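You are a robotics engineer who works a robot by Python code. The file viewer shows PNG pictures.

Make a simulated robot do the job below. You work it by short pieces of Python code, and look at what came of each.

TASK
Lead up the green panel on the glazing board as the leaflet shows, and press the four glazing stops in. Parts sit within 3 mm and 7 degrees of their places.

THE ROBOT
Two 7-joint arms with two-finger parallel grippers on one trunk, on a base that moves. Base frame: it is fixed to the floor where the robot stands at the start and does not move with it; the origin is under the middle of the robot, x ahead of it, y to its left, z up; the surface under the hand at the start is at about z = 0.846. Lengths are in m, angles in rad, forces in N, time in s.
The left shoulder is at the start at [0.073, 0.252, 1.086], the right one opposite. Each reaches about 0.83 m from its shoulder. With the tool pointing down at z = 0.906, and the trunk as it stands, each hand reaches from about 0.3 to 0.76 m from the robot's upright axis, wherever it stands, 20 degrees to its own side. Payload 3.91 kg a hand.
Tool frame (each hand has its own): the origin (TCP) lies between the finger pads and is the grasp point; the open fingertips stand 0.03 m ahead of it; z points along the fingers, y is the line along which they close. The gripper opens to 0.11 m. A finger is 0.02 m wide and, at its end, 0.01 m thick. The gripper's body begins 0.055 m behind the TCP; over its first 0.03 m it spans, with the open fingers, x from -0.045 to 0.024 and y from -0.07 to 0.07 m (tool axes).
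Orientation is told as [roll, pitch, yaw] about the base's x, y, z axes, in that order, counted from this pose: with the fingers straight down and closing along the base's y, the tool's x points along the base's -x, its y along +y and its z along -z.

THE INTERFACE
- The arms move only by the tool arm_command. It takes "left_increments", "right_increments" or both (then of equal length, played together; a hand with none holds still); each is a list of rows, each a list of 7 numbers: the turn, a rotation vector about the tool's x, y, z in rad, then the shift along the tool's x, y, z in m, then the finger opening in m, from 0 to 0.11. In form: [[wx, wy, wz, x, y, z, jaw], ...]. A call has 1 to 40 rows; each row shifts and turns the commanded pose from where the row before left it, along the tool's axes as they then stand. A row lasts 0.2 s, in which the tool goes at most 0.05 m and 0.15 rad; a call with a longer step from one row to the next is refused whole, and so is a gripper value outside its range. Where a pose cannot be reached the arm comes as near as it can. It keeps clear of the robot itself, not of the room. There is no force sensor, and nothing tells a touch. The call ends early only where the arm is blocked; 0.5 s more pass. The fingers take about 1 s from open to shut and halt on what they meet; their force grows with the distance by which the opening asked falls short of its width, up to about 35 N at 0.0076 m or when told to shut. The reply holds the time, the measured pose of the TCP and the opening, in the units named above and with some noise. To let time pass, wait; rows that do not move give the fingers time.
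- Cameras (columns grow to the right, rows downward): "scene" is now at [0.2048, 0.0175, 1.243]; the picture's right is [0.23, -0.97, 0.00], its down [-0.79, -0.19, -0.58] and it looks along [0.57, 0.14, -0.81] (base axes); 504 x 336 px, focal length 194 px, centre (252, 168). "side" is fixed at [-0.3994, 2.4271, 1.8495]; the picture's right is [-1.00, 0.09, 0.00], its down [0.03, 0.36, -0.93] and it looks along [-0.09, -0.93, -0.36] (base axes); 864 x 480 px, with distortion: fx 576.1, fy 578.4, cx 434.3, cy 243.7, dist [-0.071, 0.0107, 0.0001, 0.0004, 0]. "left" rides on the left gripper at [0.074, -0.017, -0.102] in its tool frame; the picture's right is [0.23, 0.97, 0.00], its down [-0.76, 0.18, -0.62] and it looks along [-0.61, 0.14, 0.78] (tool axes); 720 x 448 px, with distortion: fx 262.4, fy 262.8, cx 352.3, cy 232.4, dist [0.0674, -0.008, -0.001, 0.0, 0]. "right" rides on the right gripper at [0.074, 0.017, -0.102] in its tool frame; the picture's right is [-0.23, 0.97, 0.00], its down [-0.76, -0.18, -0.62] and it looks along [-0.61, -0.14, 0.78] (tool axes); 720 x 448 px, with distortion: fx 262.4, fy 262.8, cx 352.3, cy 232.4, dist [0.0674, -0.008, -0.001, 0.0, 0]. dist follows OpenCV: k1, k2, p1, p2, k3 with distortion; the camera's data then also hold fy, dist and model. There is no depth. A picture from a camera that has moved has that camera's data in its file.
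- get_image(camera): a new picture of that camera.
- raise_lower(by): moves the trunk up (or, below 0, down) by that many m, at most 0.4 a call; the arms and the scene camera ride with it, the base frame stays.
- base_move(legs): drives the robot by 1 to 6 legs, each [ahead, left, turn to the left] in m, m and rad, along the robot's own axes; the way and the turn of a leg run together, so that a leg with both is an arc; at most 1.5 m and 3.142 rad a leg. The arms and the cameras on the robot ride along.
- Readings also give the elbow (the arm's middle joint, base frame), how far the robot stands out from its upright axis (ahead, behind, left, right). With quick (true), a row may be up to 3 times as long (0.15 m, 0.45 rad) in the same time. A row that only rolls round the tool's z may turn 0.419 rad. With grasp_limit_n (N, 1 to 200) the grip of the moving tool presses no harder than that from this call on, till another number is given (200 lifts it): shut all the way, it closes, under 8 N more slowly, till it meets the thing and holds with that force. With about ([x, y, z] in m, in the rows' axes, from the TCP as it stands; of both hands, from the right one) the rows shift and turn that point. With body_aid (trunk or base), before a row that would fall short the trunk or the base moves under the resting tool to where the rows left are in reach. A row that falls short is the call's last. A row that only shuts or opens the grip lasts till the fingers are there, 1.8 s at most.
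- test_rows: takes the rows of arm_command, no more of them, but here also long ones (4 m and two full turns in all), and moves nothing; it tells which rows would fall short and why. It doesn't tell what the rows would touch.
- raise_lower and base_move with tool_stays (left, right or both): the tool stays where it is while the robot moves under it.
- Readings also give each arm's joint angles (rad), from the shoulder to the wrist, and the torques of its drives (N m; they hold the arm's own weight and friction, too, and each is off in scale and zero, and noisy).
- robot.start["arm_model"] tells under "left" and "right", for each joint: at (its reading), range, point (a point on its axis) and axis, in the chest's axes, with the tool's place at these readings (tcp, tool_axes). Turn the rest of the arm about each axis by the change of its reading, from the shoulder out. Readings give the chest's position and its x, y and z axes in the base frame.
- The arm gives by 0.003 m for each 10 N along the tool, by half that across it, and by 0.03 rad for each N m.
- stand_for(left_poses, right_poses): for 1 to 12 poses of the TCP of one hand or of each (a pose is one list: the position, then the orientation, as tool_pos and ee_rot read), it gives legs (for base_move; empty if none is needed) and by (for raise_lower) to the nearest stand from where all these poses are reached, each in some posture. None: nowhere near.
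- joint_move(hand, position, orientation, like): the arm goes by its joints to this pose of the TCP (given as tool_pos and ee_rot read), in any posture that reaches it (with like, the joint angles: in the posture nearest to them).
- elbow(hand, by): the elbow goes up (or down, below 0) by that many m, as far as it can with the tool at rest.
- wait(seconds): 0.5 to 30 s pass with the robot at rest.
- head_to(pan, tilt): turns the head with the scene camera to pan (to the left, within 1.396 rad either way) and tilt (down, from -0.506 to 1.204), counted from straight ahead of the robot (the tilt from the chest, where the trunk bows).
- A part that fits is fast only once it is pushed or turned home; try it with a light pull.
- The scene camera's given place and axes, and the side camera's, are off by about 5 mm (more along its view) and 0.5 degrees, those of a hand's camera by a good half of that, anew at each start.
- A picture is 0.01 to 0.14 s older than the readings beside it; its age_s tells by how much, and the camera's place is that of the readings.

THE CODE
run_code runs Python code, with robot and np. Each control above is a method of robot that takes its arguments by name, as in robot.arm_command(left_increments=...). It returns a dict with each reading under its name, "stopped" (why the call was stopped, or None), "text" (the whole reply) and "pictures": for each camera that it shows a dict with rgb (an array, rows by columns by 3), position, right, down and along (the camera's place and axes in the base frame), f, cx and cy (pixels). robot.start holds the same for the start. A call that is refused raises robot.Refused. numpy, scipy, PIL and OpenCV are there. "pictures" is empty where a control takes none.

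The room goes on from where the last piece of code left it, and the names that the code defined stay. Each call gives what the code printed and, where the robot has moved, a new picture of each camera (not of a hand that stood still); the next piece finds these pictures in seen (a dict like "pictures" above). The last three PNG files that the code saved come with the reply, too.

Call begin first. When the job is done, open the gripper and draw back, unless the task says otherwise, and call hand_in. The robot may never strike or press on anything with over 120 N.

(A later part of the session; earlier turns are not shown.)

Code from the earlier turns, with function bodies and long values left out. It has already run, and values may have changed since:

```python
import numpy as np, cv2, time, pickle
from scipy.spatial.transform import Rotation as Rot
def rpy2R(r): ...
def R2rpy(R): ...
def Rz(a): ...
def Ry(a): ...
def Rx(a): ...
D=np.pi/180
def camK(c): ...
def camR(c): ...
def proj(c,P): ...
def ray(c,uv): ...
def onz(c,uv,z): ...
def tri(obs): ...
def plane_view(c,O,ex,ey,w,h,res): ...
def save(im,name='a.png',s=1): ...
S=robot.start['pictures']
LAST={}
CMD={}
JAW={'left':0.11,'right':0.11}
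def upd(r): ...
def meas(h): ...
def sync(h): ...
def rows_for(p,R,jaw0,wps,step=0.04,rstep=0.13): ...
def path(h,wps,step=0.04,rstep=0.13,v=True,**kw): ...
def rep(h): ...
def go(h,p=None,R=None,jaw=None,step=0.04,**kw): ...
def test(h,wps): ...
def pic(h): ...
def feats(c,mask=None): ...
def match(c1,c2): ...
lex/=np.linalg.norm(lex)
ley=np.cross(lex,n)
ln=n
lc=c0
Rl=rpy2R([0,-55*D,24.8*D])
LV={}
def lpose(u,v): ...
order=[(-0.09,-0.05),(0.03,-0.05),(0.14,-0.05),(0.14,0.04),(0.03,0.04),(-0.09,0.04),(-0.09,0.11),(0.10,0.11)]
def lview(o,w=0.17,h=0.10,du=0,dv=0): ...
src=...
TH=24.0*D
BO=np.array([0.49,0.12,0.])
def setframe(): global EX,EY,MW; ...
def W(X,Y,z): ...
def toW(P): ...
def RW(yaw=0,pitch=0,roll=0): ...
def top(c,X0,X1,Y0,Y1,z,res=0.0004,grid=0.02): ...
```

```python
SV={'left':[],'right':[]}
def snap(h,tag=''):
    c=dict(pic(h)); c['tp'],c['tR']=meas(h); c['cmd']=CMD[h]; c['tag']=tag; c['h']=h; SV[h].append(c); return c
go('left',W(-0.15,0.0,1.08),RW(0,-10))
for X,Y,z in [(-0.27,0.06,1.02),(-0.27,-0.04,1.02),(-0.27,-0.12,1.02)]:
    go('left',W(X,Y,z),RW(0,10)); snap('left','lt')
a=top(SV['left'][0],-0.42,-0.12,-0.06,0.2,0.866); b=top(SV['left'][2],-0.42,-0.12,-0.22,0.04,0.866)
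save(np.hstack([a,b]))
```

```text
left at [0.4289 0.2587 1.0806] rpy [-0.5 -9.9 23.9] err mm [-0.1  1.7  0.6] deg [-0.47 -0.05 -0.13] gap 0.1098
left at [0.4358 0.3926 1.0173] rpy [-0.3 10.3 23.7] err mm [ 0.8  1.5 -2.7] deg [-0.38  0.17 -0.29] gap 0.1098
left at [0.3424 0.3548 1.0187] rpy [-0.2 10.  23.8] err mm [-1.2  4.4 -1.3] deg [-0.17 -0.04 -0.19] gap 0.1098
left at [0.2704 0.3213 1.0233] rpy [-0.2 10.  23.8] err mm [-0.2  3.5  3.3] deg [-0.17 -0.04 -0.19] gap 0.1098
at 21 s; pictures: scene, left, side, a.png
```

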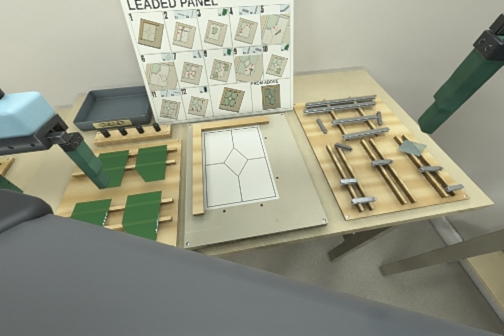

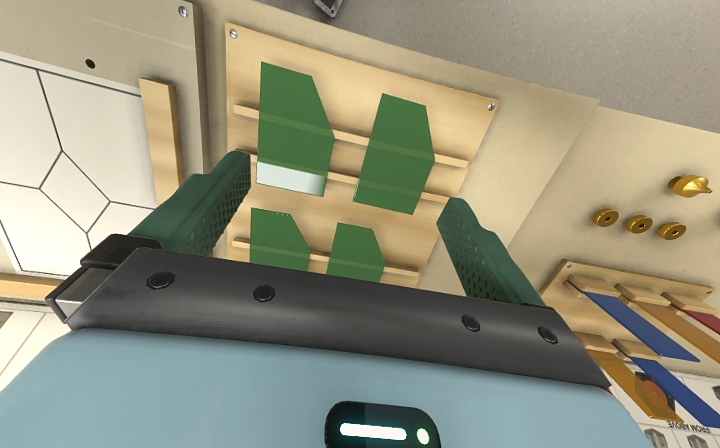

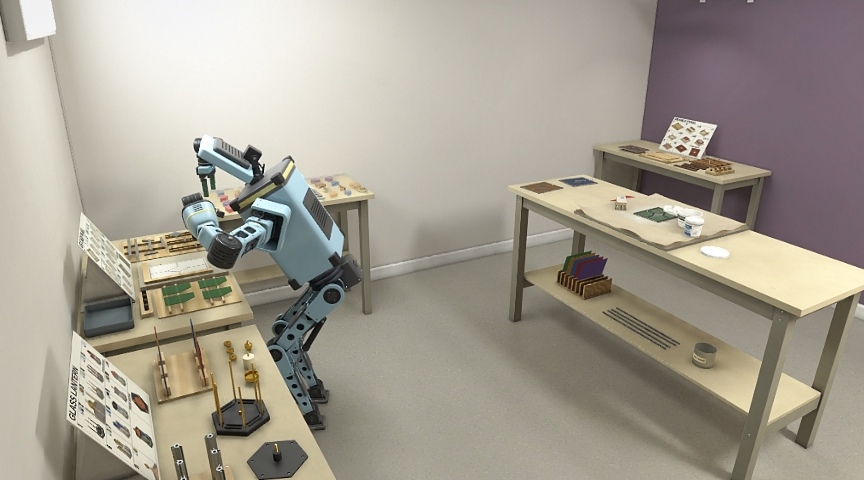

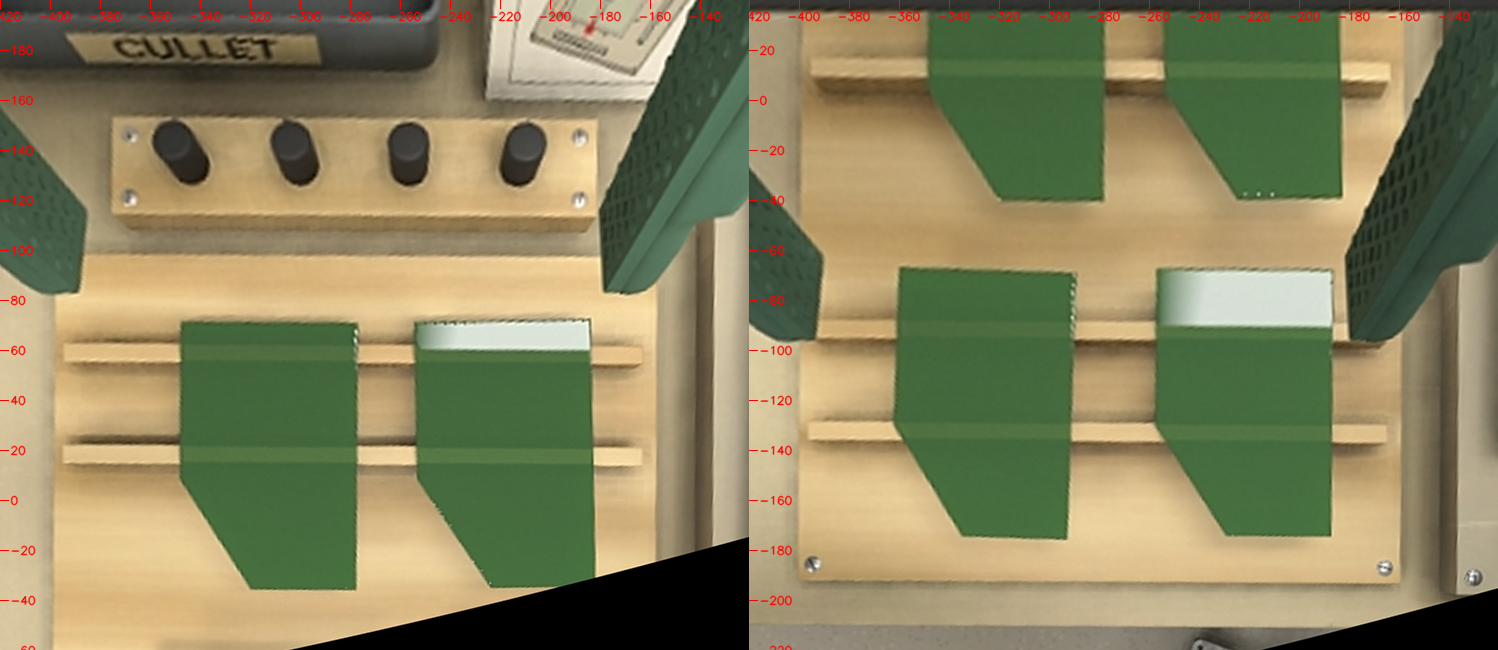

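```python
rep('left')
for i in range(3):
    upd(robot.wait(seconds=0.5)); rep('left'); print(LAST['chest position'],LAST['robot x, y, heading'])
go('left',W(-0.30,-0.02,1.06),RW(0,0))
wp=[(W(0.33,0.10,1.02),RW(-15,5)),(W(0.33,0.0,1.02),RW(-15,5)),(W(0.33,-0.10,1.02),RW(-15,5))]
print(test('right',wp))
for p,R in wp:
    go('right',p,R); snap('right','rt')
a=top(SV['right'][0],0.17,0.50,-0.04,0.22,0.866); b=top(SV['right'][2],0.17,0.50,-0.22,0.04,0.866)
save(np.hstack([a,b]))
```

```text
left at [0.2704 0.3213 1.0233] rpy [-0.2 10.  23.8] err mm [-0.2  3.5  3.3] deg [-0.17 -0.04 -0.19] gap 0.1098
left at [0.2703 0.3213 1.0234] rpy [-0.2 10.1 23.8] err mm [-0.3  3.5  3.4] deg [-0.19  0.01 -0.19] gap 0.1098
[0.0556, 0.0018, 1.0991] [0.002, 0.0025, -0.004]
left at [0.2703 0.3213 1.0234] rpy [-0.2 10.1 23.8] err mm [-0.3  3.5  3.4] deg [-0.19  0.01 -0.19] gap 0.1098
[0.0555, 0.0018, 1.0991] [0.002, 0.0025, -0.004]
left at [0.2703 0.3213 1.0234] rpy [-0.2 10.1 23.8] err mm [-0.3  3.5  3.4] deg [-0.19  0.01 -0.19] gap 0.1098
[0.0555, 0.0018, 1.0991] [0.002, 0.0025, -0.004]
left at [0.3493 0.3884 1.0618] rpy [-0.3  0.2 24.1] err mm [-0.4  2.5  1.8] deg [-0.33  0.04  0.06] gap 0.1098
right hand would fall short: row 1 (row 1: the arm is stretched; short by 0.041 m and 0.017 rad; another posture of the arm reaches the last pose; with body_aid the robot looks for a place from which the rows are in reach)
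right at [ 0.6781 -0.1476  1.0323] rpy [0.  4.4 7.9] err mm [-37.5  -6.8  12.3] deg [ 0.09 -0.58 -1.09] gap 0.1099
right at [ 0.5861 -0.1859  1.0303] rpy [-0.1  4.1  7.8] err mm [-38.1  -4.4  10.3] deg [ 0.08 -0.93 -1.2 ] gap 0.1099
right at [ 0.4943 -0.2255  1.0312] rpy [-0.1  4.2  7.8] err mm [-38.6  -3.4  11.2] deg [ 0.01 -0.83 -1.14] gap 0.1099
at 29 s; pictures: scene, right, left, side, a.png
```

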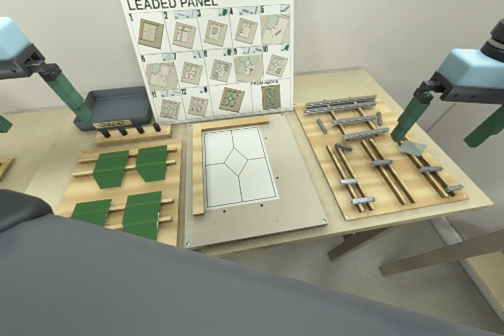

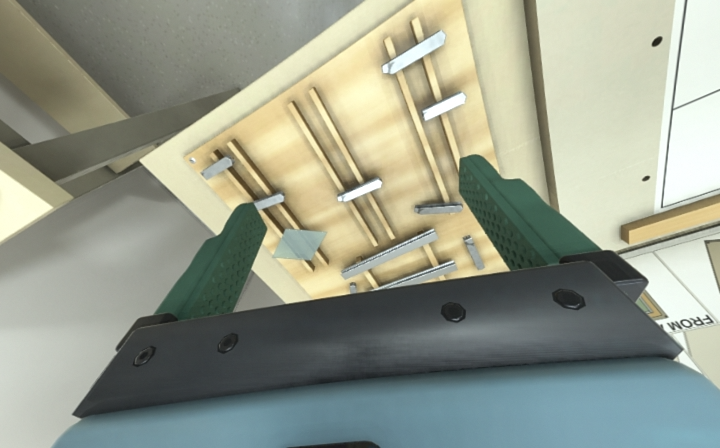

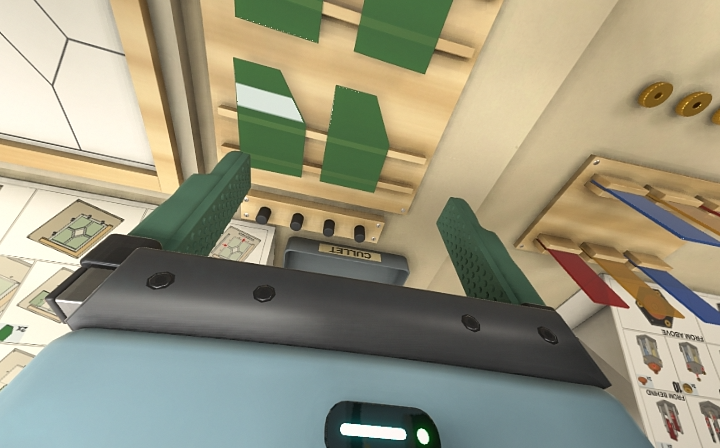

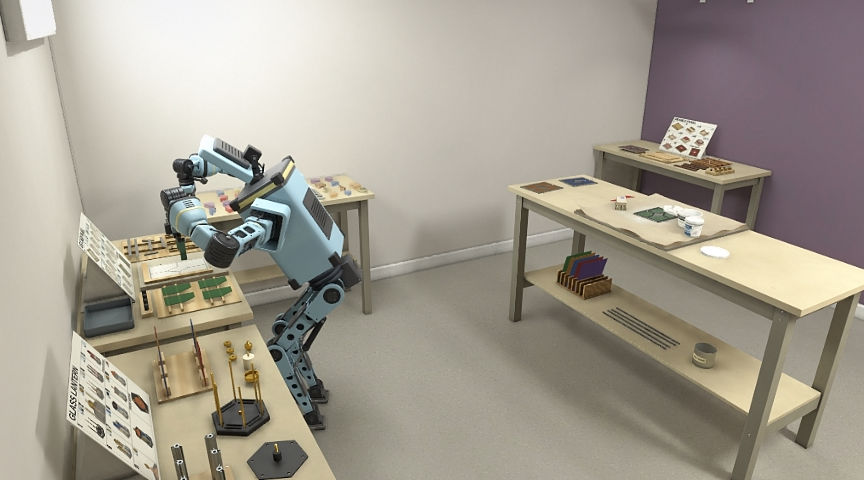

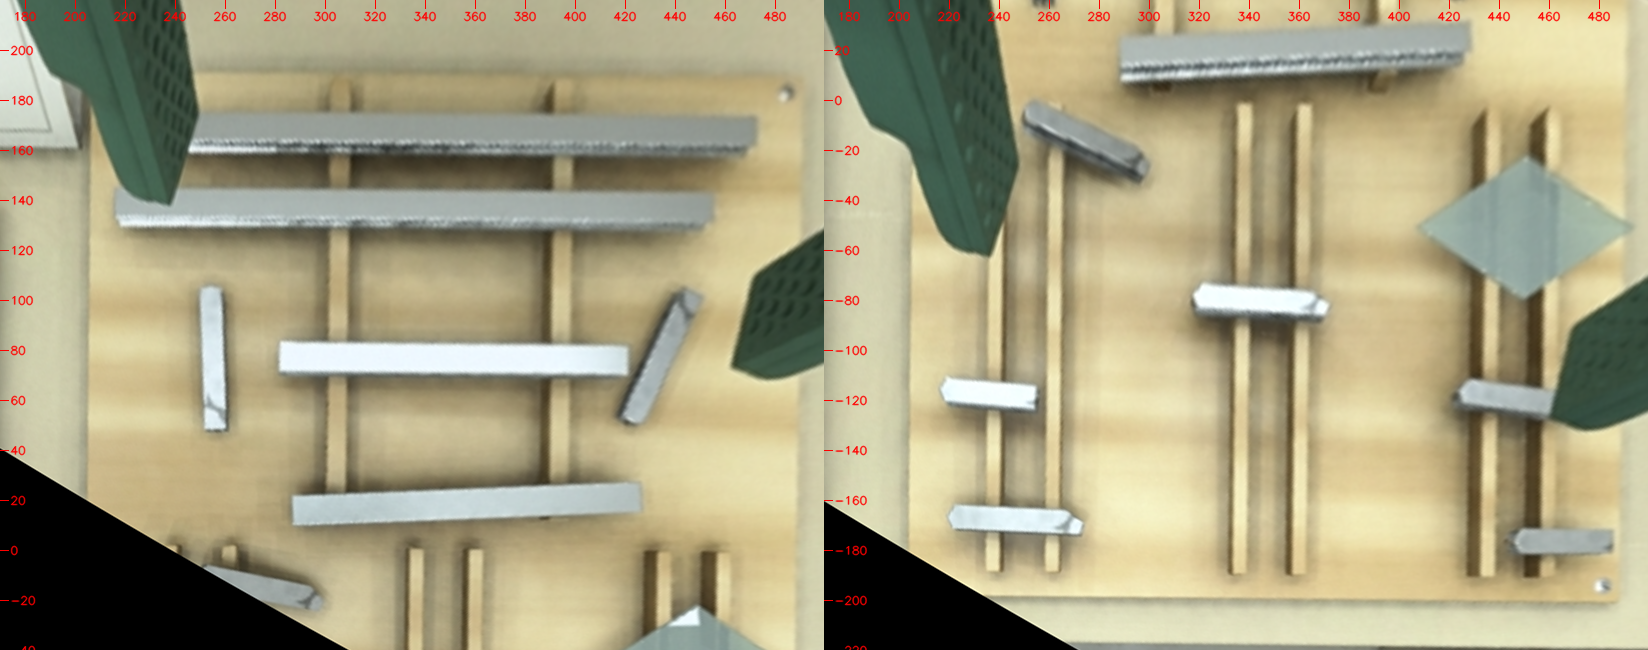

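```python
sync('right'); sync('left')
go('right',(0.42,-0.20,1.08),rpy2R([0,0,0])); go('left',(0.42,0.20,1.08),rpy2R([0,0,0]))
for i in range(3):
    go('right',None,None)
x,y,hd=LAST['robot x, y, heading']; tgt=W(0.04,-0.495,0)
d=tgt[:2]-[x,y]; print(d)
dl=Rz(-TH)[:2,:2]@d
r=upd(robot.base_move(legs=[[0,0,float(TH-hd)],[float(dl[0]),float(dl[1]),0]])); print(r['text'])
sync('left'); sync('right')
```

```text
right at [ 0.4205 -0.2005  1.0795] rpy [-0.1  0.2 -0.1] err mm [ 0.5 -0.5 -0.5] deg [-0.06  0.23 -0.11] gap 0.1099
left at [0.4194 0.1985 1.0788] rpy [ 0.   0.3 -0.2] err mm [-0.6 -1.5 -1.2] deg [ 0.    0.34 -0.17] gap 0.1098
right at [ 0.4232 -0.2004  1.0785] rpy [-0.1  0.5  0.1] err mm [ 3.2 -0.4 -1.5] deg [-0.06  0.46  0.06] gap 0.1099
right at [ 0.4232 -0.2002  1.0786] rpy [-0.1  0.5  0.1] err mm [ 3.2 -0.2 -1.4] deg [-0.06  0.46  0.06] gap 0.1099
right at [ 0.4232 -0.2003  1.0786] rpy [-0.1  0.5  0.1] err mm [ 3.2 -0.3 -1.4] deg [-0.06  0.46  0.06] gap 0.1099
[ 0.0521 -0.1204]
t: 36.2
left_tool_pos: [0.3547, 0.2355, 1.0802]
left_ee_rot: [-0.001, 0.003, 0.424]
left_finger_gap: 0.1098
left_joint angles: [2.475, 0.81, -1.436, 2.005, -1.154, 1.817, -1.878]
left_joint torques: [18.13, -2.33, 6.57, -1.76, -0.03, 0.03, 0.2]
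left_elbow: [0.1397, 0.4371, 1.1817]
right_tool_pos: [0.5215, -0.1284, 1.0795]
right_ee_rot: [-0.001, 0.006, 0.424]
right_finger_gap: 0.1099
right_joint angles: [2.478, 0.81, -1.445, 1.997, -1.157, 1.817, -1.887]
right_joint torques: [13.5, -1.45, 7.1, -1.56, 0.01, 0.07, 0.09]
right_elbow: [0.5251, -0.4253, 1.1823]
trunk travel left (down, up): [-0.352, 0.162]
robot x, y, heading: [0.0537, -0.1186, 0.427]
stands out: [0.47, 0.306, 0.539, 0.54]
chest position: [0.1036, -0.0972, 1.0981]
chest axes: [[0.7846, 0.3541, -0.509], [-0.4112, 0.9116, 0.0004], [0.4641, 0.209, 0.8608]]
head pan, tilt: [0.236, 0.946]
at 36 s; pictures: scene, right, left, side
```

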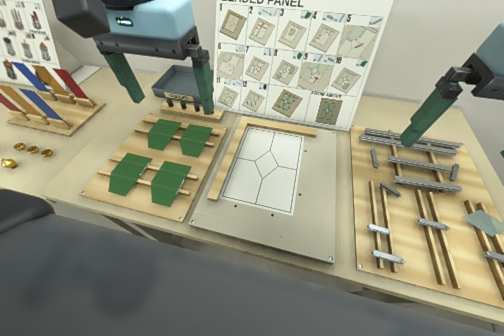

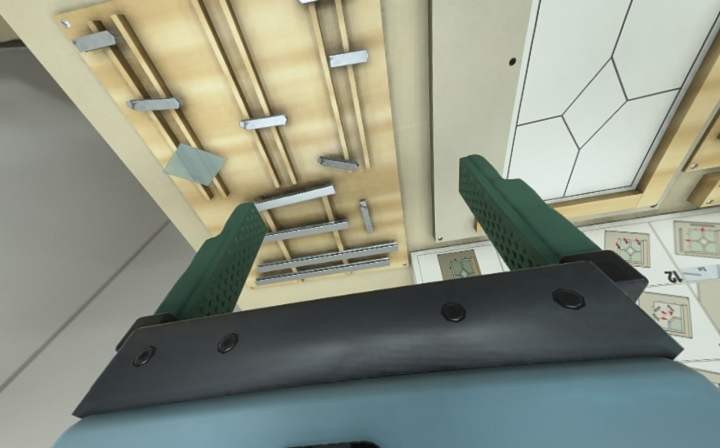

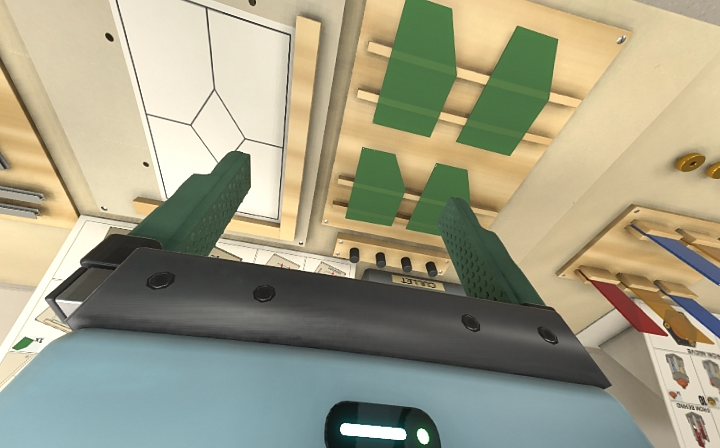

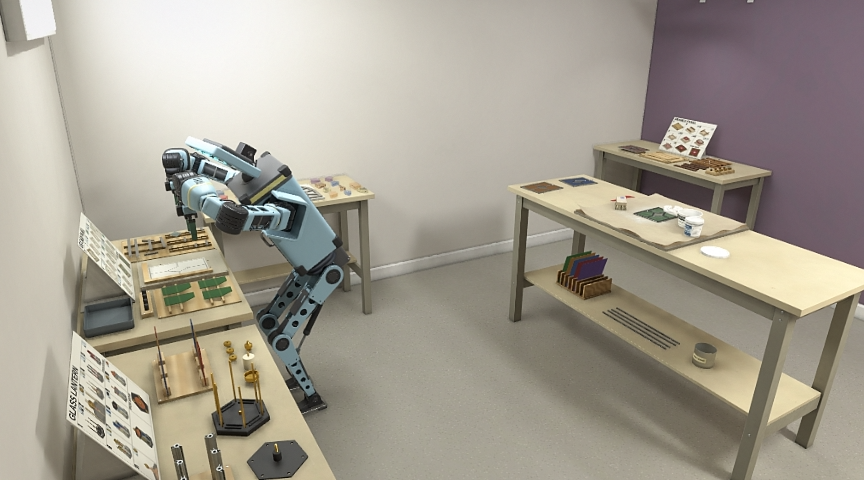

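```python
src=r'''
def perr(h,p,R):
    pm,Rm=meas(h); return np.linalg.norm(pm-p), np.linalg.norm(Rot.from_matrix(Rm@R.T).as_rotvec())
def mv(h,p=None,R=None,jaw=None,step=0.04,tol=0.0004,rtol=0.004,n=3,via=[],v=False,rstep=0.13,**kw):
    """free-air move with feedback on the measured pose"""
    p=CMD[h][0] if p is None else np.array(p,float); R=CMD[h][1] if R is None else R
    sync(h); r=path(h,list(via)+[(p,R,jaw)],step=step,rstep=rstep,v=False,**kw)
    e,a=perr(h,p,R)
    if e>0.008 or a>0.04:
        print('FAR OFF'); rep(h); print(r['text'][:400]); sync(h); raise RuntimeError('short')
    for i in range(n):
        e,a=perr(h,p,R)
        if e<tol and a<rtol: break
        sync(h); r=path(h,[(p,R)],v=False)
    if v: repW(h)
    return r
def yprW(R):
    r=R2rpy(R); return np.array([(r[2]-TH)/D,r[1]/D,r[0]/D])
def repW(h):
    pm,Rm=meas(h); p1,R1=CMD[h]
    print(h,'W mm',np.round(toW(pm)*1e3,1),'ypr',np.round(yprW(Rm),1),'err',np.round((pm-p1)@MW*1e3,1),np.round(Rot.from_matrix(Rm@R1.T).as_rotvec()@MW/D,2),'gap %.1f'%(LAST[h+'_finger_gap']*1e3))
def testm(h,wps):
    p,R=meas(h)
    rows,*_=rows_for(p,R,JAW[h],wps,0.5,1.0)
    return robot.test_rows(**{h+'_increments':rows})['text']
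'''
open('/workdir/h4.py','w').write(src); exec(src)
upd(robot.head_to(pan=0.0,tilt=1.0))
mv('left',W(-0.30,-0.08,1.06),RW(0,0),v=True)
SV={'left':[],'right':[]}
def campose(h,tgt,z,yaw,pitch=0,roll=0,ahead=0.055):
    # TCP pose so that tgt (X,Y on the board) is seen about 20 deg off the tool's z
    R=RW(yaw,pitch,roll); cam=np.array([0.074,-0.017 if h=='left' else 0.017,-0.102])
    d=R@np.array([-0.34,-cam[1]*5,0.94]); d/=np.linalg.norm(d)
    T=W(tgt[0],tgt[1],0.866); t=(z-0.866-(R@-cam)[2])/(-d[2])
    return T-d*t-R@cam,R
cp=[campose('right',(-0.005,0),z,y,p,r) for z,y,p,r in [(1.0,0,0,0),(0.95,30,0,0),(0.94,0,0,0),(0.95,0,-20,0),(0.96,0,12,0),(0.96,-45,0,0),(1.0,-45,0,15),(0.95,-90,0,0),(0.96,-90,-15,-10),(0.96,-135,0,0),(0.97,-175,0,0)]]
print([np.round(toW(p),3) for p,R in cp]); print(testm('right',cp))
```

```text
left W mm [-298.8  -80.3 1060.9] ypr [ 0.4 -0.1 -0.3] err [ 1.2 -0.3  0.9] [ 0.06 -0.34  0.35] gap 109.8
[array([-0.009, -0.011,  1.   ]), array([-0.008,  0.006,  0.95 ]), array([-0.004,  0.01 ,  0.94 ]), array([-0.005, -0.025,  0.95 ]), array([-0.006,  0.022,  0.96 ]), array([-0.003,  0.003,  0.96 ]), array([ 0.008, -0.031,  1.   ]), array([ 0.002, -0.   ,  0.95 ]), array([-0.029,  0.018,  0.96 ]), array([-0.002, -0.002,  0.96 ]), array([-0.003,  0.001,  0.97 ])]
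every row is in reach
at 40 s; pictures: scene, left, side
```

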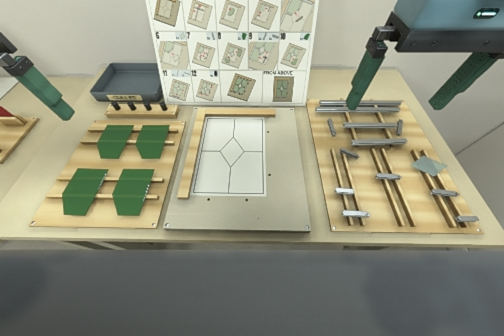

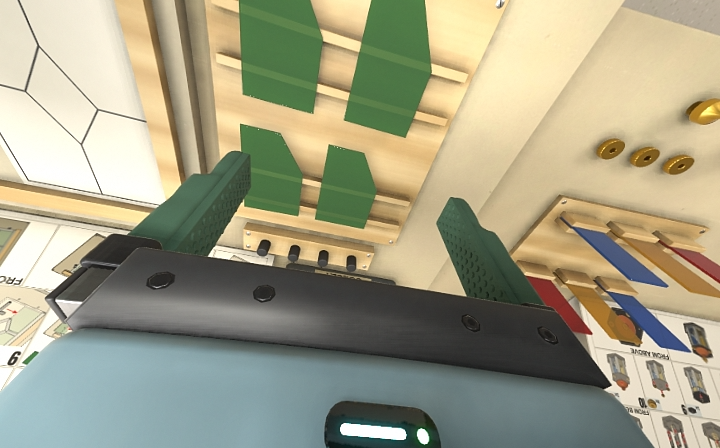

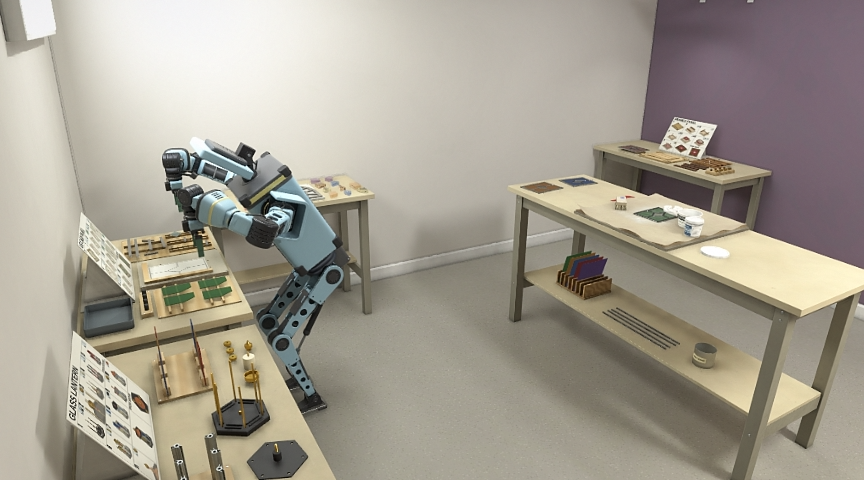

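```python
for p,R in cp:
    mv('right',p,R,n=0,v=True); snap('right','cal')
for i in range(4):
    p,R=cp[-1]; sync('right'); path('right',[(p,R)],v=False); repW('right')
mv('right',W(0.1,-0.03,1.02),RW(-90),n=0); mv('right',W(0.33,-0.05,1.05),RW(0),n=0)
ims=[top(c,-0.12,0.12,-0.14,0.14,0.866,0.0008,0) for c in SV['right']]
ims.append(ims[0]*0)
save(np.vstack([np.hstack(ims[i:i+4]) for i in (0,4,8)]))
```

```text
right W mm [ -8.1 -10.8 998.9] ypr [ 0.2 -0.1 -0.1] err [ 1.2  0.5 -1.1] [ 0.06 -0.11  0.24] gap 109.9
right W mm [ -7.4   5.3 949.7] ypr [29.7 -0.1 -0.1] err [ 0.8 -0.6 -0.3] [ 0.13  0.01 -0.31] gap 109.9
right W mm [ -4.7   8.  941.2] ypr [-0.1  0.   0.5] err [-0.7 -2.4  1.2] [ 0.    0.52 -0.11] gap 109.9
right W mm [ -7.  -24.  951.4] ypr [  0.4 -20.2  -0.2] err [-1.9  0.7  1.4] [ 0.17 -0.21  0.27] gap 109.9
right W mm [ -5.9  22.9 958.4] ypr [ 0.2 12.4 -0.1] err [ 0.1  0.7 -1.6] [-0.43 -0.11  0.2 ] gap 109.9
right W mm [ -2.3   2.4 959.7] ypr [-45.4  -0.2   0.4] err [ 1.  -0.3 -0.3] [ 0.45  0.12 -0.43] gap 109.9
right W mm [   8.5  -32.  1000.7] ypr [-44.6  -0.1  14.7] err [ 0.5 -1.1  0.7] [-0.15 -0.24  0.37] gap 109.9
right W mm [  0.3   1.  948. ] ypr [-90.1   0.2  -0.1] err [-1.4  1.1 -2. ] [-0.11  0.17 -0.12] gap 109.9
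right W mm [-28.5  17.9 962.7] ypr [-89.9 -15.2 -10.3] err [ 0.2 -0.3  2.7] [-0.25 -0.18 -0.01] gap 109.9
right W mm [ -1.2  -1.  959.5] ypr [-135.1    0.5    0.5] err [ 1.1  0.7 -0.5] [ 0.69  0.04 -0.1 ] gap 109.9
right W mm [ -3.    2.8 968.5] ypr [-174.9   -0.4    0. ] err [ 0.4  2.1 -1.5] [-0.4  -0.04  0.08] gap 109.9
right W mm [ -5.2  -0.9 970.3] ypr [-175.1    0.1   -0.1] err [-1.8 -1.5  0.3] [ 0.05  0.06 -0.09] gap 109.9
right W mm [ -1.9   0.3 969.4] ypr [-175.1    0.1   -0.1] err [ 1.5 -0.3 -0.6] [ 0.05  0.06 -0.09] gap 109.9
right W mm [ -4.3   0.7 970.3] ypr [-175.1    0.1    0.1] err [-0.9  0.1  0.3] [ 0.06 -0.05 -0.09] gap 109.9
right W mm [ -2.1   0.3 970.2] ypr [-175.1    0.1   -0.1] err [ 1.4 -0.4  0.2] [ 0.05  0.06 -0.09] gap 109.9
at 65 s; pictures: scene, right, side, a.png
```

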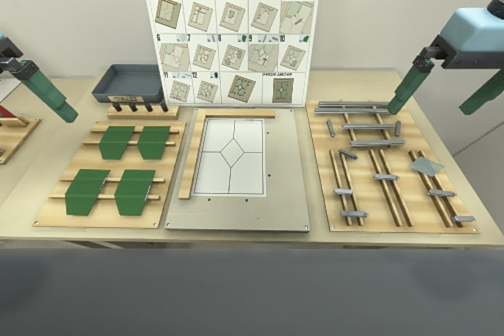

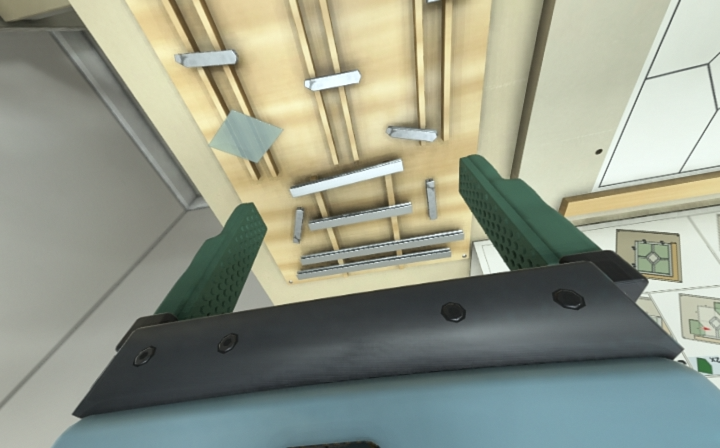

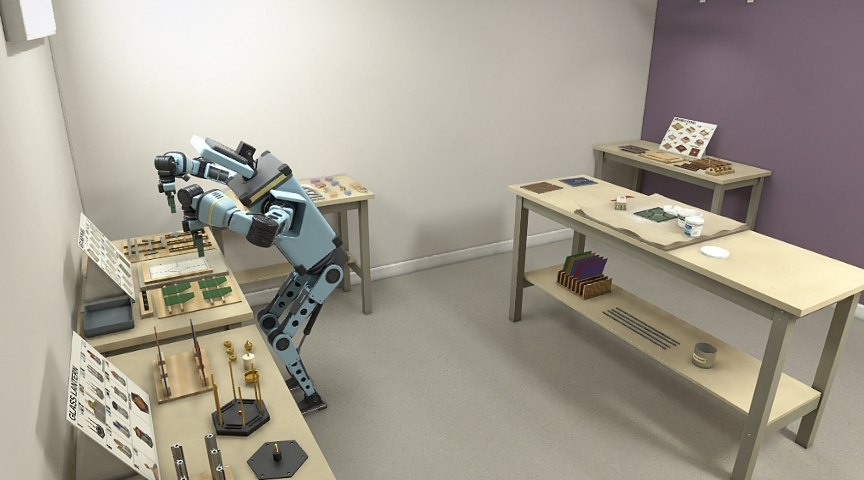

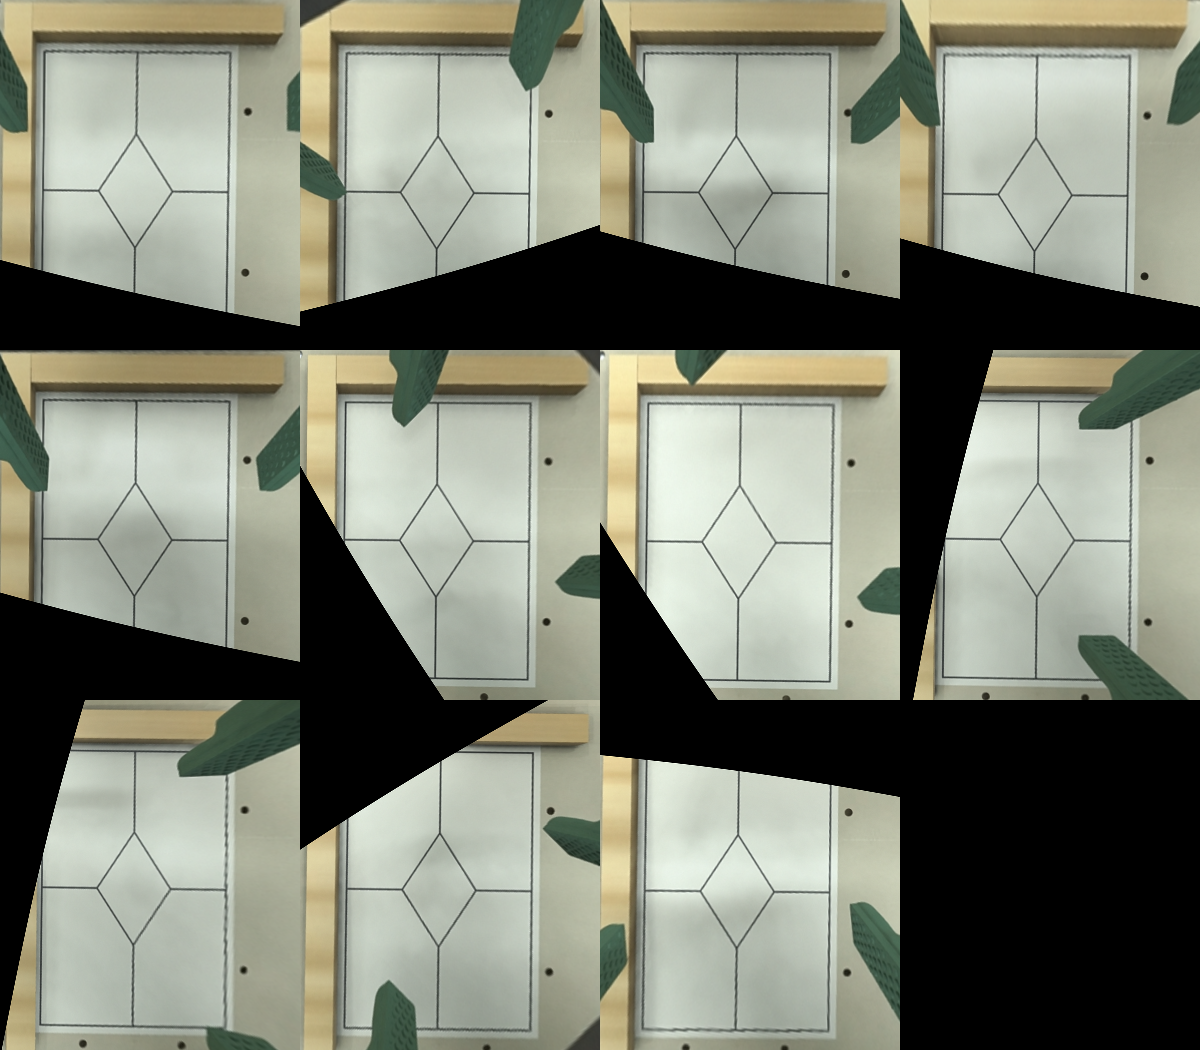

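```python
cp=[campose('left',(-0.01,-0.02),z,y,p,r) for z,y,p,r in [(1.0,0,0,0),(0.95,-30,0,0),(0.94,0,0,0),(0.95,0,-20,0),(0.96,0,12,0),(0.96,45,0,0),(1.0,45,0,-15),(0.95,90,0,0),(0.96,90,-15,10),(0.96,135,0,0),(0.97,175,0,0)]]
t=testm('left',cp); print(t)
if t.startswith('every'):
    for p,R in cp:
        mv('left',p,R,n=0); snap('left','cal')
    mv('left',W(-0.1,-0.03,1.02),RW(90),n=0); mv('left',W(-0.28,-0.05,1.03),RW(0),n=0)
pickle.dump(SV,open('/workdir/sv.pkl','wb'))
```

```text
every row is in reach
at 87 s; pictures: scene, left, side
```

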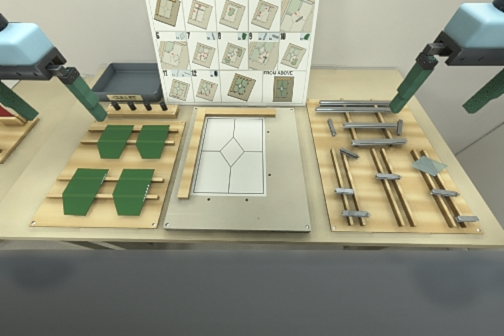

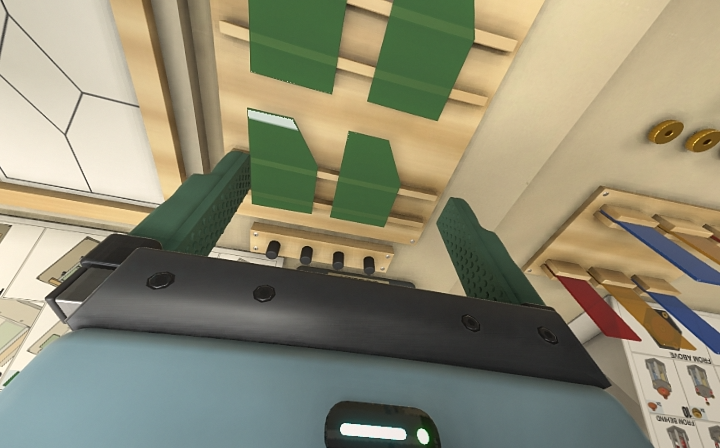

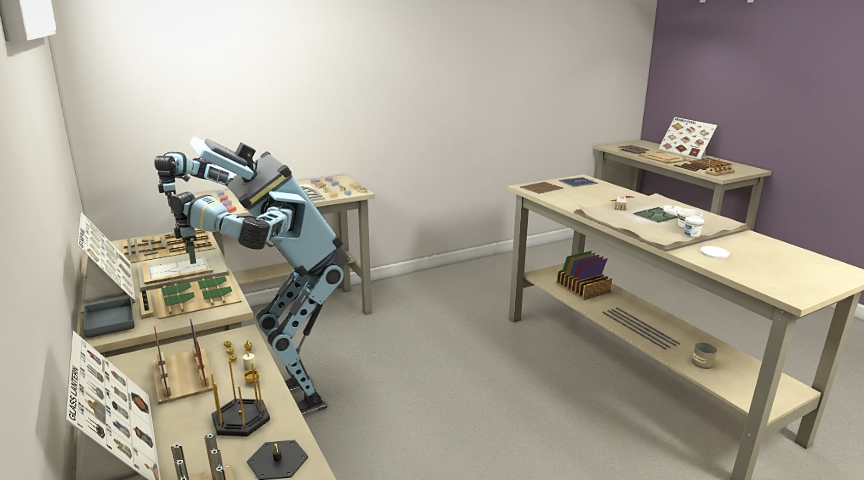

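```python
from scipy.optimize import least_squares
from scipy.ndimage import map_coordinates
def segs(w,h,a,b):
    return [((-w,h),(w,h)),((-w,-h),(w,-h)),((-w,-h),(-w,h)),((w,-h),(w,h)),((0,b),(0,h)),((0,-b),(0,-h)),((a,0),(w,0)),((-a,0),(-w,0)),((a,0),(0,b)),((a,0),(0,-b)),((-a,0),(0,b)),((-a,0),(0,-b))]
def bpt(bp,xy):  # board params x,y,z,yaw
    xy=np.asarray(xy,float); c,s=np.cos(bp[3]),np.sin(bp[3])
    X=bp[0]+c*xy[...,0]-s*xy[...,1]; Y=bp[1]+s*xy[...,0]+c*xy[...,1]
    return BO+X[...,None]*EX+Y[...,None]*EY+np.array([0,0,bp[2]])
def corr(c,m):
    R=camR(c); c2=dict(c); R2=Rot.from_rotvec(m[3:6]).as_matrix()@R
    c2['position']=c['position']+c['tR']@m[:3]; c2['right'],c2['down'],c2['along']=R2; return c2
def lineobs(c,bp,dims,rng=0.006):
    g=cv2.cvtColor(c['rgb'],cv2.COLOR_RGB2GRAY).astype(float); out=[]
    for k,(A,B) in enumerate(segs(*dims)):
        A=np.array(A);B=np.array(B);L=np.linalg.norm(B-A);t=(B-A)/L;n=np.array([-t[1],t[0]])
        for s in np.arange(0.009,L-0.008,0.004):
            if k<4 and abs(s-L/2)<0.008: continue
            o=np.linspace(-rng,rng,61); al=np.linspace(-0.002,0.002,9)
            xy=A+t*(s+al[:,None,None])+n*o[None,:,None]
            uv=proj(c,bpt(bp,xy))
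            if uv[...,0].min()<2 or uv[...,0].max()>717 or uv[...,1].min()<2 or uv[...,1].max()>445: continue
            pr=map_coordinates(g,[uv[...,1],uv[...,0]],order=1).mean(0)
            i=pr.argmin(); hw=int(0.0016/(o[1]-o[0]))
            if i<hw or i>60-hw: continue
            bg=min(pr[i-hw],pr[i+hw])
            if bg<120 or bg-pr[i]<35 or abs(pr[i-hw]-pr[i+hw])>25: continue
            wgt=np.clip((bg+pr[i])/2+0.25*(bg-pr[i])-pr[i-hw:i+hw+1],0,None); oc=(wgt*o[i-hw:i+hw+1]).sum()/wgt.sum()
            out.append((k,*proj(c,bpt(bp,A+t*s+n*oc))))
    return np.array(out)
def lineres(c,ob,bp,dims):
    P=toW(onz(c,ob[:,1:3],bp[2]))[:,:2]-bp[:2]; cs,sn=np.cos(bp[3]),np.sin(bp[3]); P=P@np.array([[cs,-sn],[sn,cs]])
    sg=np.array(segs(*dims))[ob[:,0].astype(int)]; t=sg[:,1]-sg[:,0]; t/=np.linalg.norm(t,axis=1,keepdims=True)
    return ((P-sg[:,0])[:,1]*t[:,0]-(P-sg[:,0])[:,0]*t[:,1])*1e3
CAL={}
for h in ['right','left']:
    cs=[c for c in SV[h] if c['tag']=='cal']
    x=np.r_[np.zeros(6),-0.011,-0.0135,0.866,-0.01,0.0745,0.111,0.0295,0.045]
    for it in range(3):
        obs=[lineobs(corr(c,x[:6]),x[6:10],x[10:],0.006 if it==0 else 0.004) for c in cs]
        f=lambda x: np.concatenate([lineres(corr(c,x[:6]),o,x[6:10],x[10:]) for c,o in zip(cs,obs)])
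        x=least_squares(f,x,loss='soft_l1',f_scale=0.3,x_scale=0.001).x
    print(h,'mount mm',x[:3]*1e3,'deg',x[3:6]/D,'board',x[6:9]*1e3,x[9]/D,'dims',x[10:]*1e3,'rms',f(x).std())
    CAL[h]=x
    for c,o in zip(cs,obs):
        s=least_squares(lambda b: lineres(corr(c,x[:6]),o,b,x[10:]),x[6:10],loss='soft_l1',f_scale=0.3,x_scale=0.001)
        print(len(o),np.round((s.x-x[6:10])*[1e3,1e3,1e3,1/D],2),round(s.fun.std(),3))
```

```text
right mount mm [-0.7372 -1.3612  7.7084] deg [-0.3816  0.1534 -0.4749] board [-10.8772 -12.9392 856.8128] -1.1301566851557079 dims [ 74.3814 110.8397  29.6931  45.5692] rms 0.5667535734595741
161 [-0.14  0.08  0.22 -0.09] 0.112
166 [ 1.15 -0.03 -0.55 -0.1 ] 0.09
153 [-0.09 -1.    0.64  0.1 ] 0.078
145 [-0.52  0.51  0.57 -0.03] 0.131
154 [-0.64 -0.49  0.92 -0.04] 0.089
188 [ 0.24 -0.01 -0.3   0.06] 0.083
201 [ 0.24  0.08 -0.06  0.01] 0.097
180 [-0.29  0.44  0.96 -0.04] 0.115
173 [ 0.09 -0.43 -0.36 -0.07] 0.139
191 [ 0.6   0.86  0.24 -0.1 ] 0.108
176 [-0.96  0.14 -0.22 -0.04] 0.087
left mount mm [ 0.7549  1.4224 -1.0392] deg [-0.0206  0.4411 -0.4094] board [-10.4661 -12.1783 857.1563] -0.9643738246226546 dims [ 75.6851 112.9217  30.2085  46.3608] rms 0.591448148543565
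177 [-0.59  0.15 -1.05  0.02] 0.079
172 [0.74 0.95 0.42 0.07] 0.057
173 [-0.   -0.75 -1.06 -0.12] 0.115
171 [-0.1  -0.2   0.75  0.09] 0.103
173 [-0.27  0.39  0.41  0.09] 0.067
195 [ 0.73 -0.58 -0.09  0.07] 0.108
208 [-0.01  0.42  0.16 -0.  ] 0.079
183 [-0.05 -1.14  0.08  0.13] 0.082
178 [ 0.22 -0.   -0.17  0.02] 0.199
179 [-0.1   0.26  0.28 -0.04] 0.083
156 [-0.1  -0.58 -0.96  0.07] 0.1
at 87 s; pictures: none, as the robot has not moved
```

```python
def jit(c,j): # perturb tool pose about the TCP (world axes)
    dR=Rot.from_rotvec(j[3:]).as_matrix(); c2=dict(c)
    c2['position']=c['tp']+j[:3]+dR@(c['position']-c['tp']); c2['right'],c2['down'],c2['along']=camR(c)@dR.T
    c2['tp']=c['tp']+j[:3]; c2['tR']=dR@c['tR']; return c2
allc=[c for h in ['right','left'] for c in SV[h] if c['tag']=='cal']
allo=[lineobs(corr(c,CAL[c['h']][:6]),CAL[c['h']][6:10],CAL[c['h']][10:],0.004) for c in allc]
def F(x):
    m={'right':x[:6],'left':x[6:12]}; bp=x[12:16]; dims=x[16:20]; J=x[20:].reshape(-1,6); r=[]
    for c,o,j in zip(allc,allo,J):
        r.append(lineres(jit(corr(c,m[c['h']]),j),o,bp,dims)/0.2*(0.075/dims[0]))
    r.append((J/[.0006,.0006,.0006,.002,.002,.002]).ravel()); r.append(x[:12]/np.tile([.003,.003,.004,.006,.006,.006],2))
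    return np.concatenate(r)
x=np.r_[np.zeros(12),CAL['left'][6:],np.zeros(6*len(allc))]
s=least_squares(F,x,x_scale=0.001,loss='soft_l1',f_scale=2,max_nfev=15); x=s.x
sd=np.sqrt(np.diag(np.linalg.inv(s.jac.T@s.jac)))
sc_=np.r_[np.tile([1e3]*3+[1/D]*3,2),1e3,1e3,1e3,1/D,[1e3]*4]
print(np.round(x[:20]*sc_,2)); print(np.round(sd[:20]*sc_,2))
print(np.round(x[20:].reshape(-1,6)*([1e3]*3+[1/D]*3),2))
XC=x.copy()
```

```text
[  0.13  -1.41   3.24  -0.31  -0.11  -0.07   1.03   0.71  -1.42   0.11   0.2   -0.23 -10.52 -12.69 858.3   -0.68  75.47 112.75  30.13  46.24]
[0.48 0.31 1.38 0.04 0.09 0.1  0.53 0.31 1.4  0.04 0.09 0.1  0.17 0.17 0.85 0.13 0.46 0.68 0.18 0.28]
[[ 0.06 -0.52  0.26 -0.06  0.05  0.05]
 [ 0.07  0.58  0.32 -0.01  0.04  0.05]
 [ 1.28 -0.04 -0.98  0.03  0.04 -0.11]
 [ 0.57 -0.54 -0.85 -0.06  0.02  0.03]
 [ 0.65 -0.85 -0.79 -0.04  0.04  0.  ]
 [-0.05  0.25  0.32  0.02 -0.01 -0.1 ]
 [-0.49  0.54  0.72  0.01 -0.01 -0.02]
 [ 0.07 -0.04 -1.08  0.01  0.01  0.02]
 [ 0.57  0.23  0.34 -0.01 -0.05  0.  ]
 [-0.38  0.7  -0.28  0.01 -0.07  0.08]
 [ 1.18 -0.54  0.2  -0.07 -0.05  0.01]
 [-0.21 -0.75  0.89 -0.03 -0.02 -0.02]
 [-1.42  0.17 -0.44 -0.02  0.02 -0.04]
 [ 0.27  0.27  0.97  0.02 -0.08  0.09]
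 [ 0.28  0.12 -0.61  0.01  0.04 -0.12]
 [-0.74 -0.61 -0.49 -0.02 -0.01 -0.06]
 [-0.09  0.89  0.15 -0.03  0.03 -0.04]
 [-0.56 -0.31 -0.09 -0.05 -0.06 -0.  ]
 [ 0.58  0.43  0.07 -0.03 -0.   -0.09]
 [-0.62  0.3   0.19  0.04  0.11 -0.01]
 [-0.72 -0.27 -0.31 -0.02  0.03  0.08]
 [-0.    0.04  0.84 -0.04  0.03 -0.07]]
at 87 s; pictures: none, as the robot has not moved
```

```python
MOUNT={'right':XC[:6].copy(),'left':XC[6:12].copy()}; DIMS=XC[16:20].copy(); ZB=XC[14]
BO=W(XC[12],XC[13],0); TH=TH+XC[15]; setframe(); BP=np.array([0,0,ZB,0]); print(BO,TH/D,ZB)
def snap(h,tag=''):
    c=dict(pic(h)); c['tp'],c['tR']=meas(h); c['cmd']=CMD[h]; c['tag']=tag; c['h']=h; c['gap']=LAST[h+'_finger_gap']; c=corr(c,MOUNT[h]); SV[h].append(c); return c
def locate(c,v=False):
    j=np.zeros(6)
    for rng in (0.005,0.003):
        o=lineobs(jit(c,j),BP,DIMS,rng)
        if len(o)<10: print('locate: few',len(o)); return c
        s=least_squares(lambda j: np.r_[lineres(jit(c,j),o,BP,DIMS)/0.2,j/[.001,.001,.001,.001,.001,.001]],j,loss='soft_l1',f_scale=1.5,x_scale=0.001); j=s.x
    if v: print('locate n',len(o),'d',np.round(j[:3]@MW*1e3,2),np.round(j[3:]@MW/D,2),'rms',round(s.fun[:-6].std()*0.2,2))
    return jit(c,j)
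SV={'left':[],'right':[]}
mv('right',W(0,0,0.94),RW(0),n=0)
p0=CMD['right'][0].copy()
for d in [(0,0,0),(0,0,0),(1,0,0),(2,0,0),(3,0,0),(2,0,0),(1,0,0),(0,0,0),(0,1,0),(0,2,0),(0,0,0),(0,0,-1),(0,0,-2),(0,0,-10),(0,0,-20),(0,0,0),(20,0,0),(0,0,0),(0,-20,0),(0,0,0)]:
    go('right',p0+MW@np.array(d)*1e-3,None,v=False); c=snap('right'); c2=locate(c)
    print(d,'meas',np.round((c['tp']-CMD['right'][0])@MW*1e3,2),'cam',np.round((c2['tp']-CMD['right'][0])@MW*1e3,2),np.round(yprW(c2['tR']),2),LAST['chest position'])
```

```text
[0.4741 0.1245 0.    ] 23.32440686786573 0.8582984688159208
(0, 0, 0) meas [ 3.95 -1.08  0.9 ] cam [ 3.79 -1.69  0.31] [ 0.05 -0.28 -0.25] [0.1042, -0.0963, 1.0963]
(0, 0, 0) meas [ 4.08 -1.03  0.9 ] cam [ 4.04 -1.62  0.29] [ 0.05 -0.28 -0.25] [0.1042, -0.0963, 1.0963]
(1, 0, 0) meas [ 3.17 -1.07  1.  ] cam [ 3.15 -1.62  0.43] [ 0.05 -0.28 -0.25] [0.1043, -0.0964, 1.0963]
(2, 0, 0) meas [ 1.77 -0.24  0.8 ] cam [ 2.19 -1.22  0.2 ] [ 0.   -0.3  -0.23] [0.1043, -0.0964, 1.0963]
(3, 0, 0) meas [ 0.63 -0.29  0.7 ] cam [ 1.09 -1.24  0.1 ] [ 0.01 -0.31 -0.23] [0.1042, -0.0963, 1.0963]
(2, 0, 0) meas [ 2.15 -0.62  1.4 ] cam [ 2.59 -0.35  0.98] [ 0.09 -0.35 -0.28] [0.1042, -0.0963, 1.0963]
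(1, 0, 0) meas [1.48 0.31 0.4 ] cam [ 2.85  0.24 -0.57] [ 0.05 -0.32 -0.31] [0.1042, -0.0963, 1.0963]
(0, 0, 0) meas [ 0.85 -0.18  2.1 ] cam [ 1.27 -0.78  1.79] [ 0.05 -0.25 -0.26] [0.1042, -0.0963, 1.0963]
(0, 1, 0) meas [1.14 0.   0.8 ] cam [2.09 0.13 1.35] [-0.06 -0.4  -0.27] [0.1043, -0.0963, 1.0963]
(0, 2, 0) meas [2.05 0.35 1.4 ] cam [2.02 0.26 0.78] [ 0.05 -0.36 -0.33] [0.1043, -0.0963, 1.0963]
(0, 0, 0) meas [ 2.57 -0.49  1.2 ] cam [ 4.14 -0.76  0.87] [ 0.2  -0.24 -0.33] [0.1042, -0.0964, 1.0963]
(0, 0, -1) meas [1.4  0.34 1.9 ] cam [0.93 0.71 0.73] [ 0.06 -0.29 -0.3 ] [0.1043, -0.0963, 1.0963]
(0, 0, -2) meas [0.66 0.88 1.2 ] cam [0.16 1.34 0.92] [ 0.1  -0.33 -0.26] [0.1043, -0.0963, 1.0963]
(0, 0, -10) meas [2.08 1.14 0.5 ] cam [1.83 0.41 0.32] [ 0.08 -0.29 -0.26] [0.1043, -0.0963, 1.0963]
(0, 0, -20) meas [ 1.35 -0.29 -0.5 ] cam [ 1.74 -1.17 -1.08] [ 0.02 -0.24 -0.18] [0.1043, -0.0963, 1.0963]
(0, 0, 0) meas [ 1.94 -0.43 -1.3 ] cam [ 1.9  -0.91 -0.19] [ 0.05 -0.4  -0.25] [0.1032, -0.096, 1.1005]
(20, 0, 0) meas [ 3.05 -2.24 -0.1 ] cam [ 3.33 -2.56 -0.27] [ 0.02 -0.35 -0.12] [0.1036, -0.0961, 1.1003]
(0, 0, 0) meas [ 0.27 -1.02  0.6 ] cam [ 0.49 -1.36  1.51] [-0.03 -0.31 -0.45] [0.1034, -0.0957, 1.1003]
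(0, -20, 0) meas [ 1.92 -2.2   1.2 ] cam [ 2.23 -2.11  0.87] [-0.02 -0.45 -0.33] [0.1033, -0.0962, 1.1003]
(0, 0, 0) meas [ 1.66 -0.31  2.6 ] cam [ 1.62 -1.21  1.17] [ 0.06 -0.15 -0.14] [0.1036, -0.0959, 1.1003]
at 99 s; pictures: scene, right, side
```

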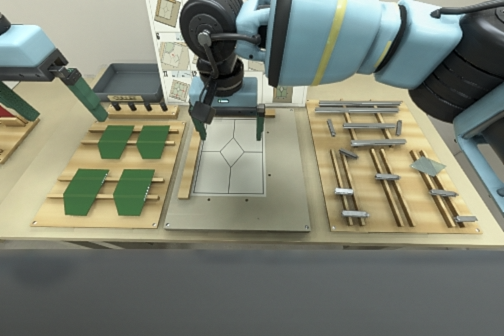

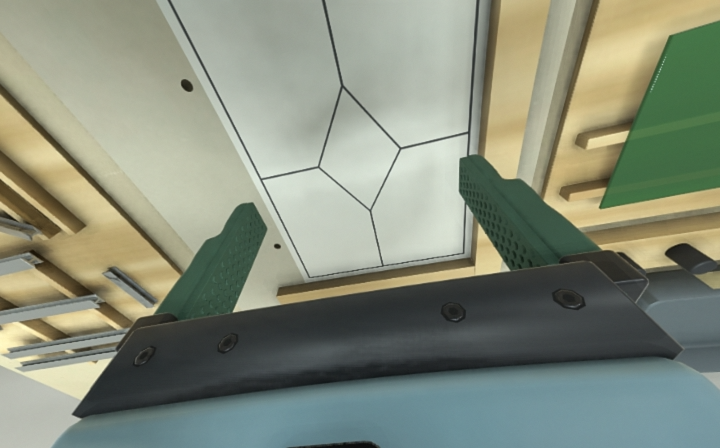

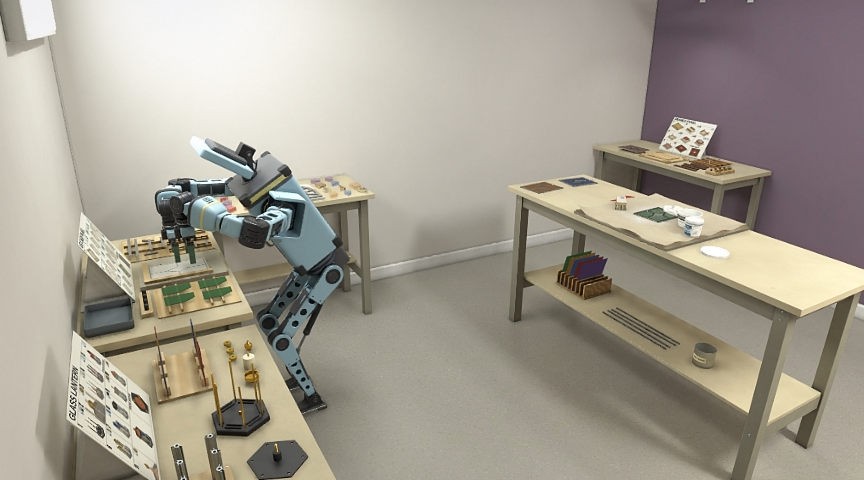

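```python
mv('right',W(0.1,0,0.96),RW(0),n=0)
RT={}
for k,(X,Y) in enumerate([(0.27,-0.115),(0.36,-0.05),(0.46,-0.115),(0.46,-0.01),(0.27,0.03),(0.28,0.13),(0.44,0.13),(0.36,0.18)]):
    mv('right',W(X,Y,0.935),RW(0,0),n=0); RT[k]=snap('right','rt')
mv('right',W(0.3,0.0,0.98),RW(0,0),n=0)
a=top(RT[0],0.21,0.33,-0.18,-0.06,0.872,0.0002,0.01); b=top(RT[2],0.41,0.53,-0.18,-0.06,0.872,0.0002,0.01)
c=top(RT[1],0.30,0.42,-0.12,0.0,0.872,0.0002,0.01); d=top(RT[4],0.23,0.35,-0.04,0.08,0.872,0.0002,0.01)
save(np.vstack([np.hstack([a,b]),np.hstack([c,d])]))
```

```text
Traceback (most recent call last):
  File "code18", line 9, in <module>
    save(np.vstack([np.hstack([a,b]),np.hstack([c,d])]))
         ~~~~~~~~~^^^^^^^^^^^^^^^^^^^^^^^^^^^^^^^^^^^^^
ValueError: all the input array dimensions except for the concatenation axis must match exactly, but along dimension 1, the array at index 0 has size 1200 and the array at index 1 has size 1199
at 112 s; pictures: scene, right, side
```

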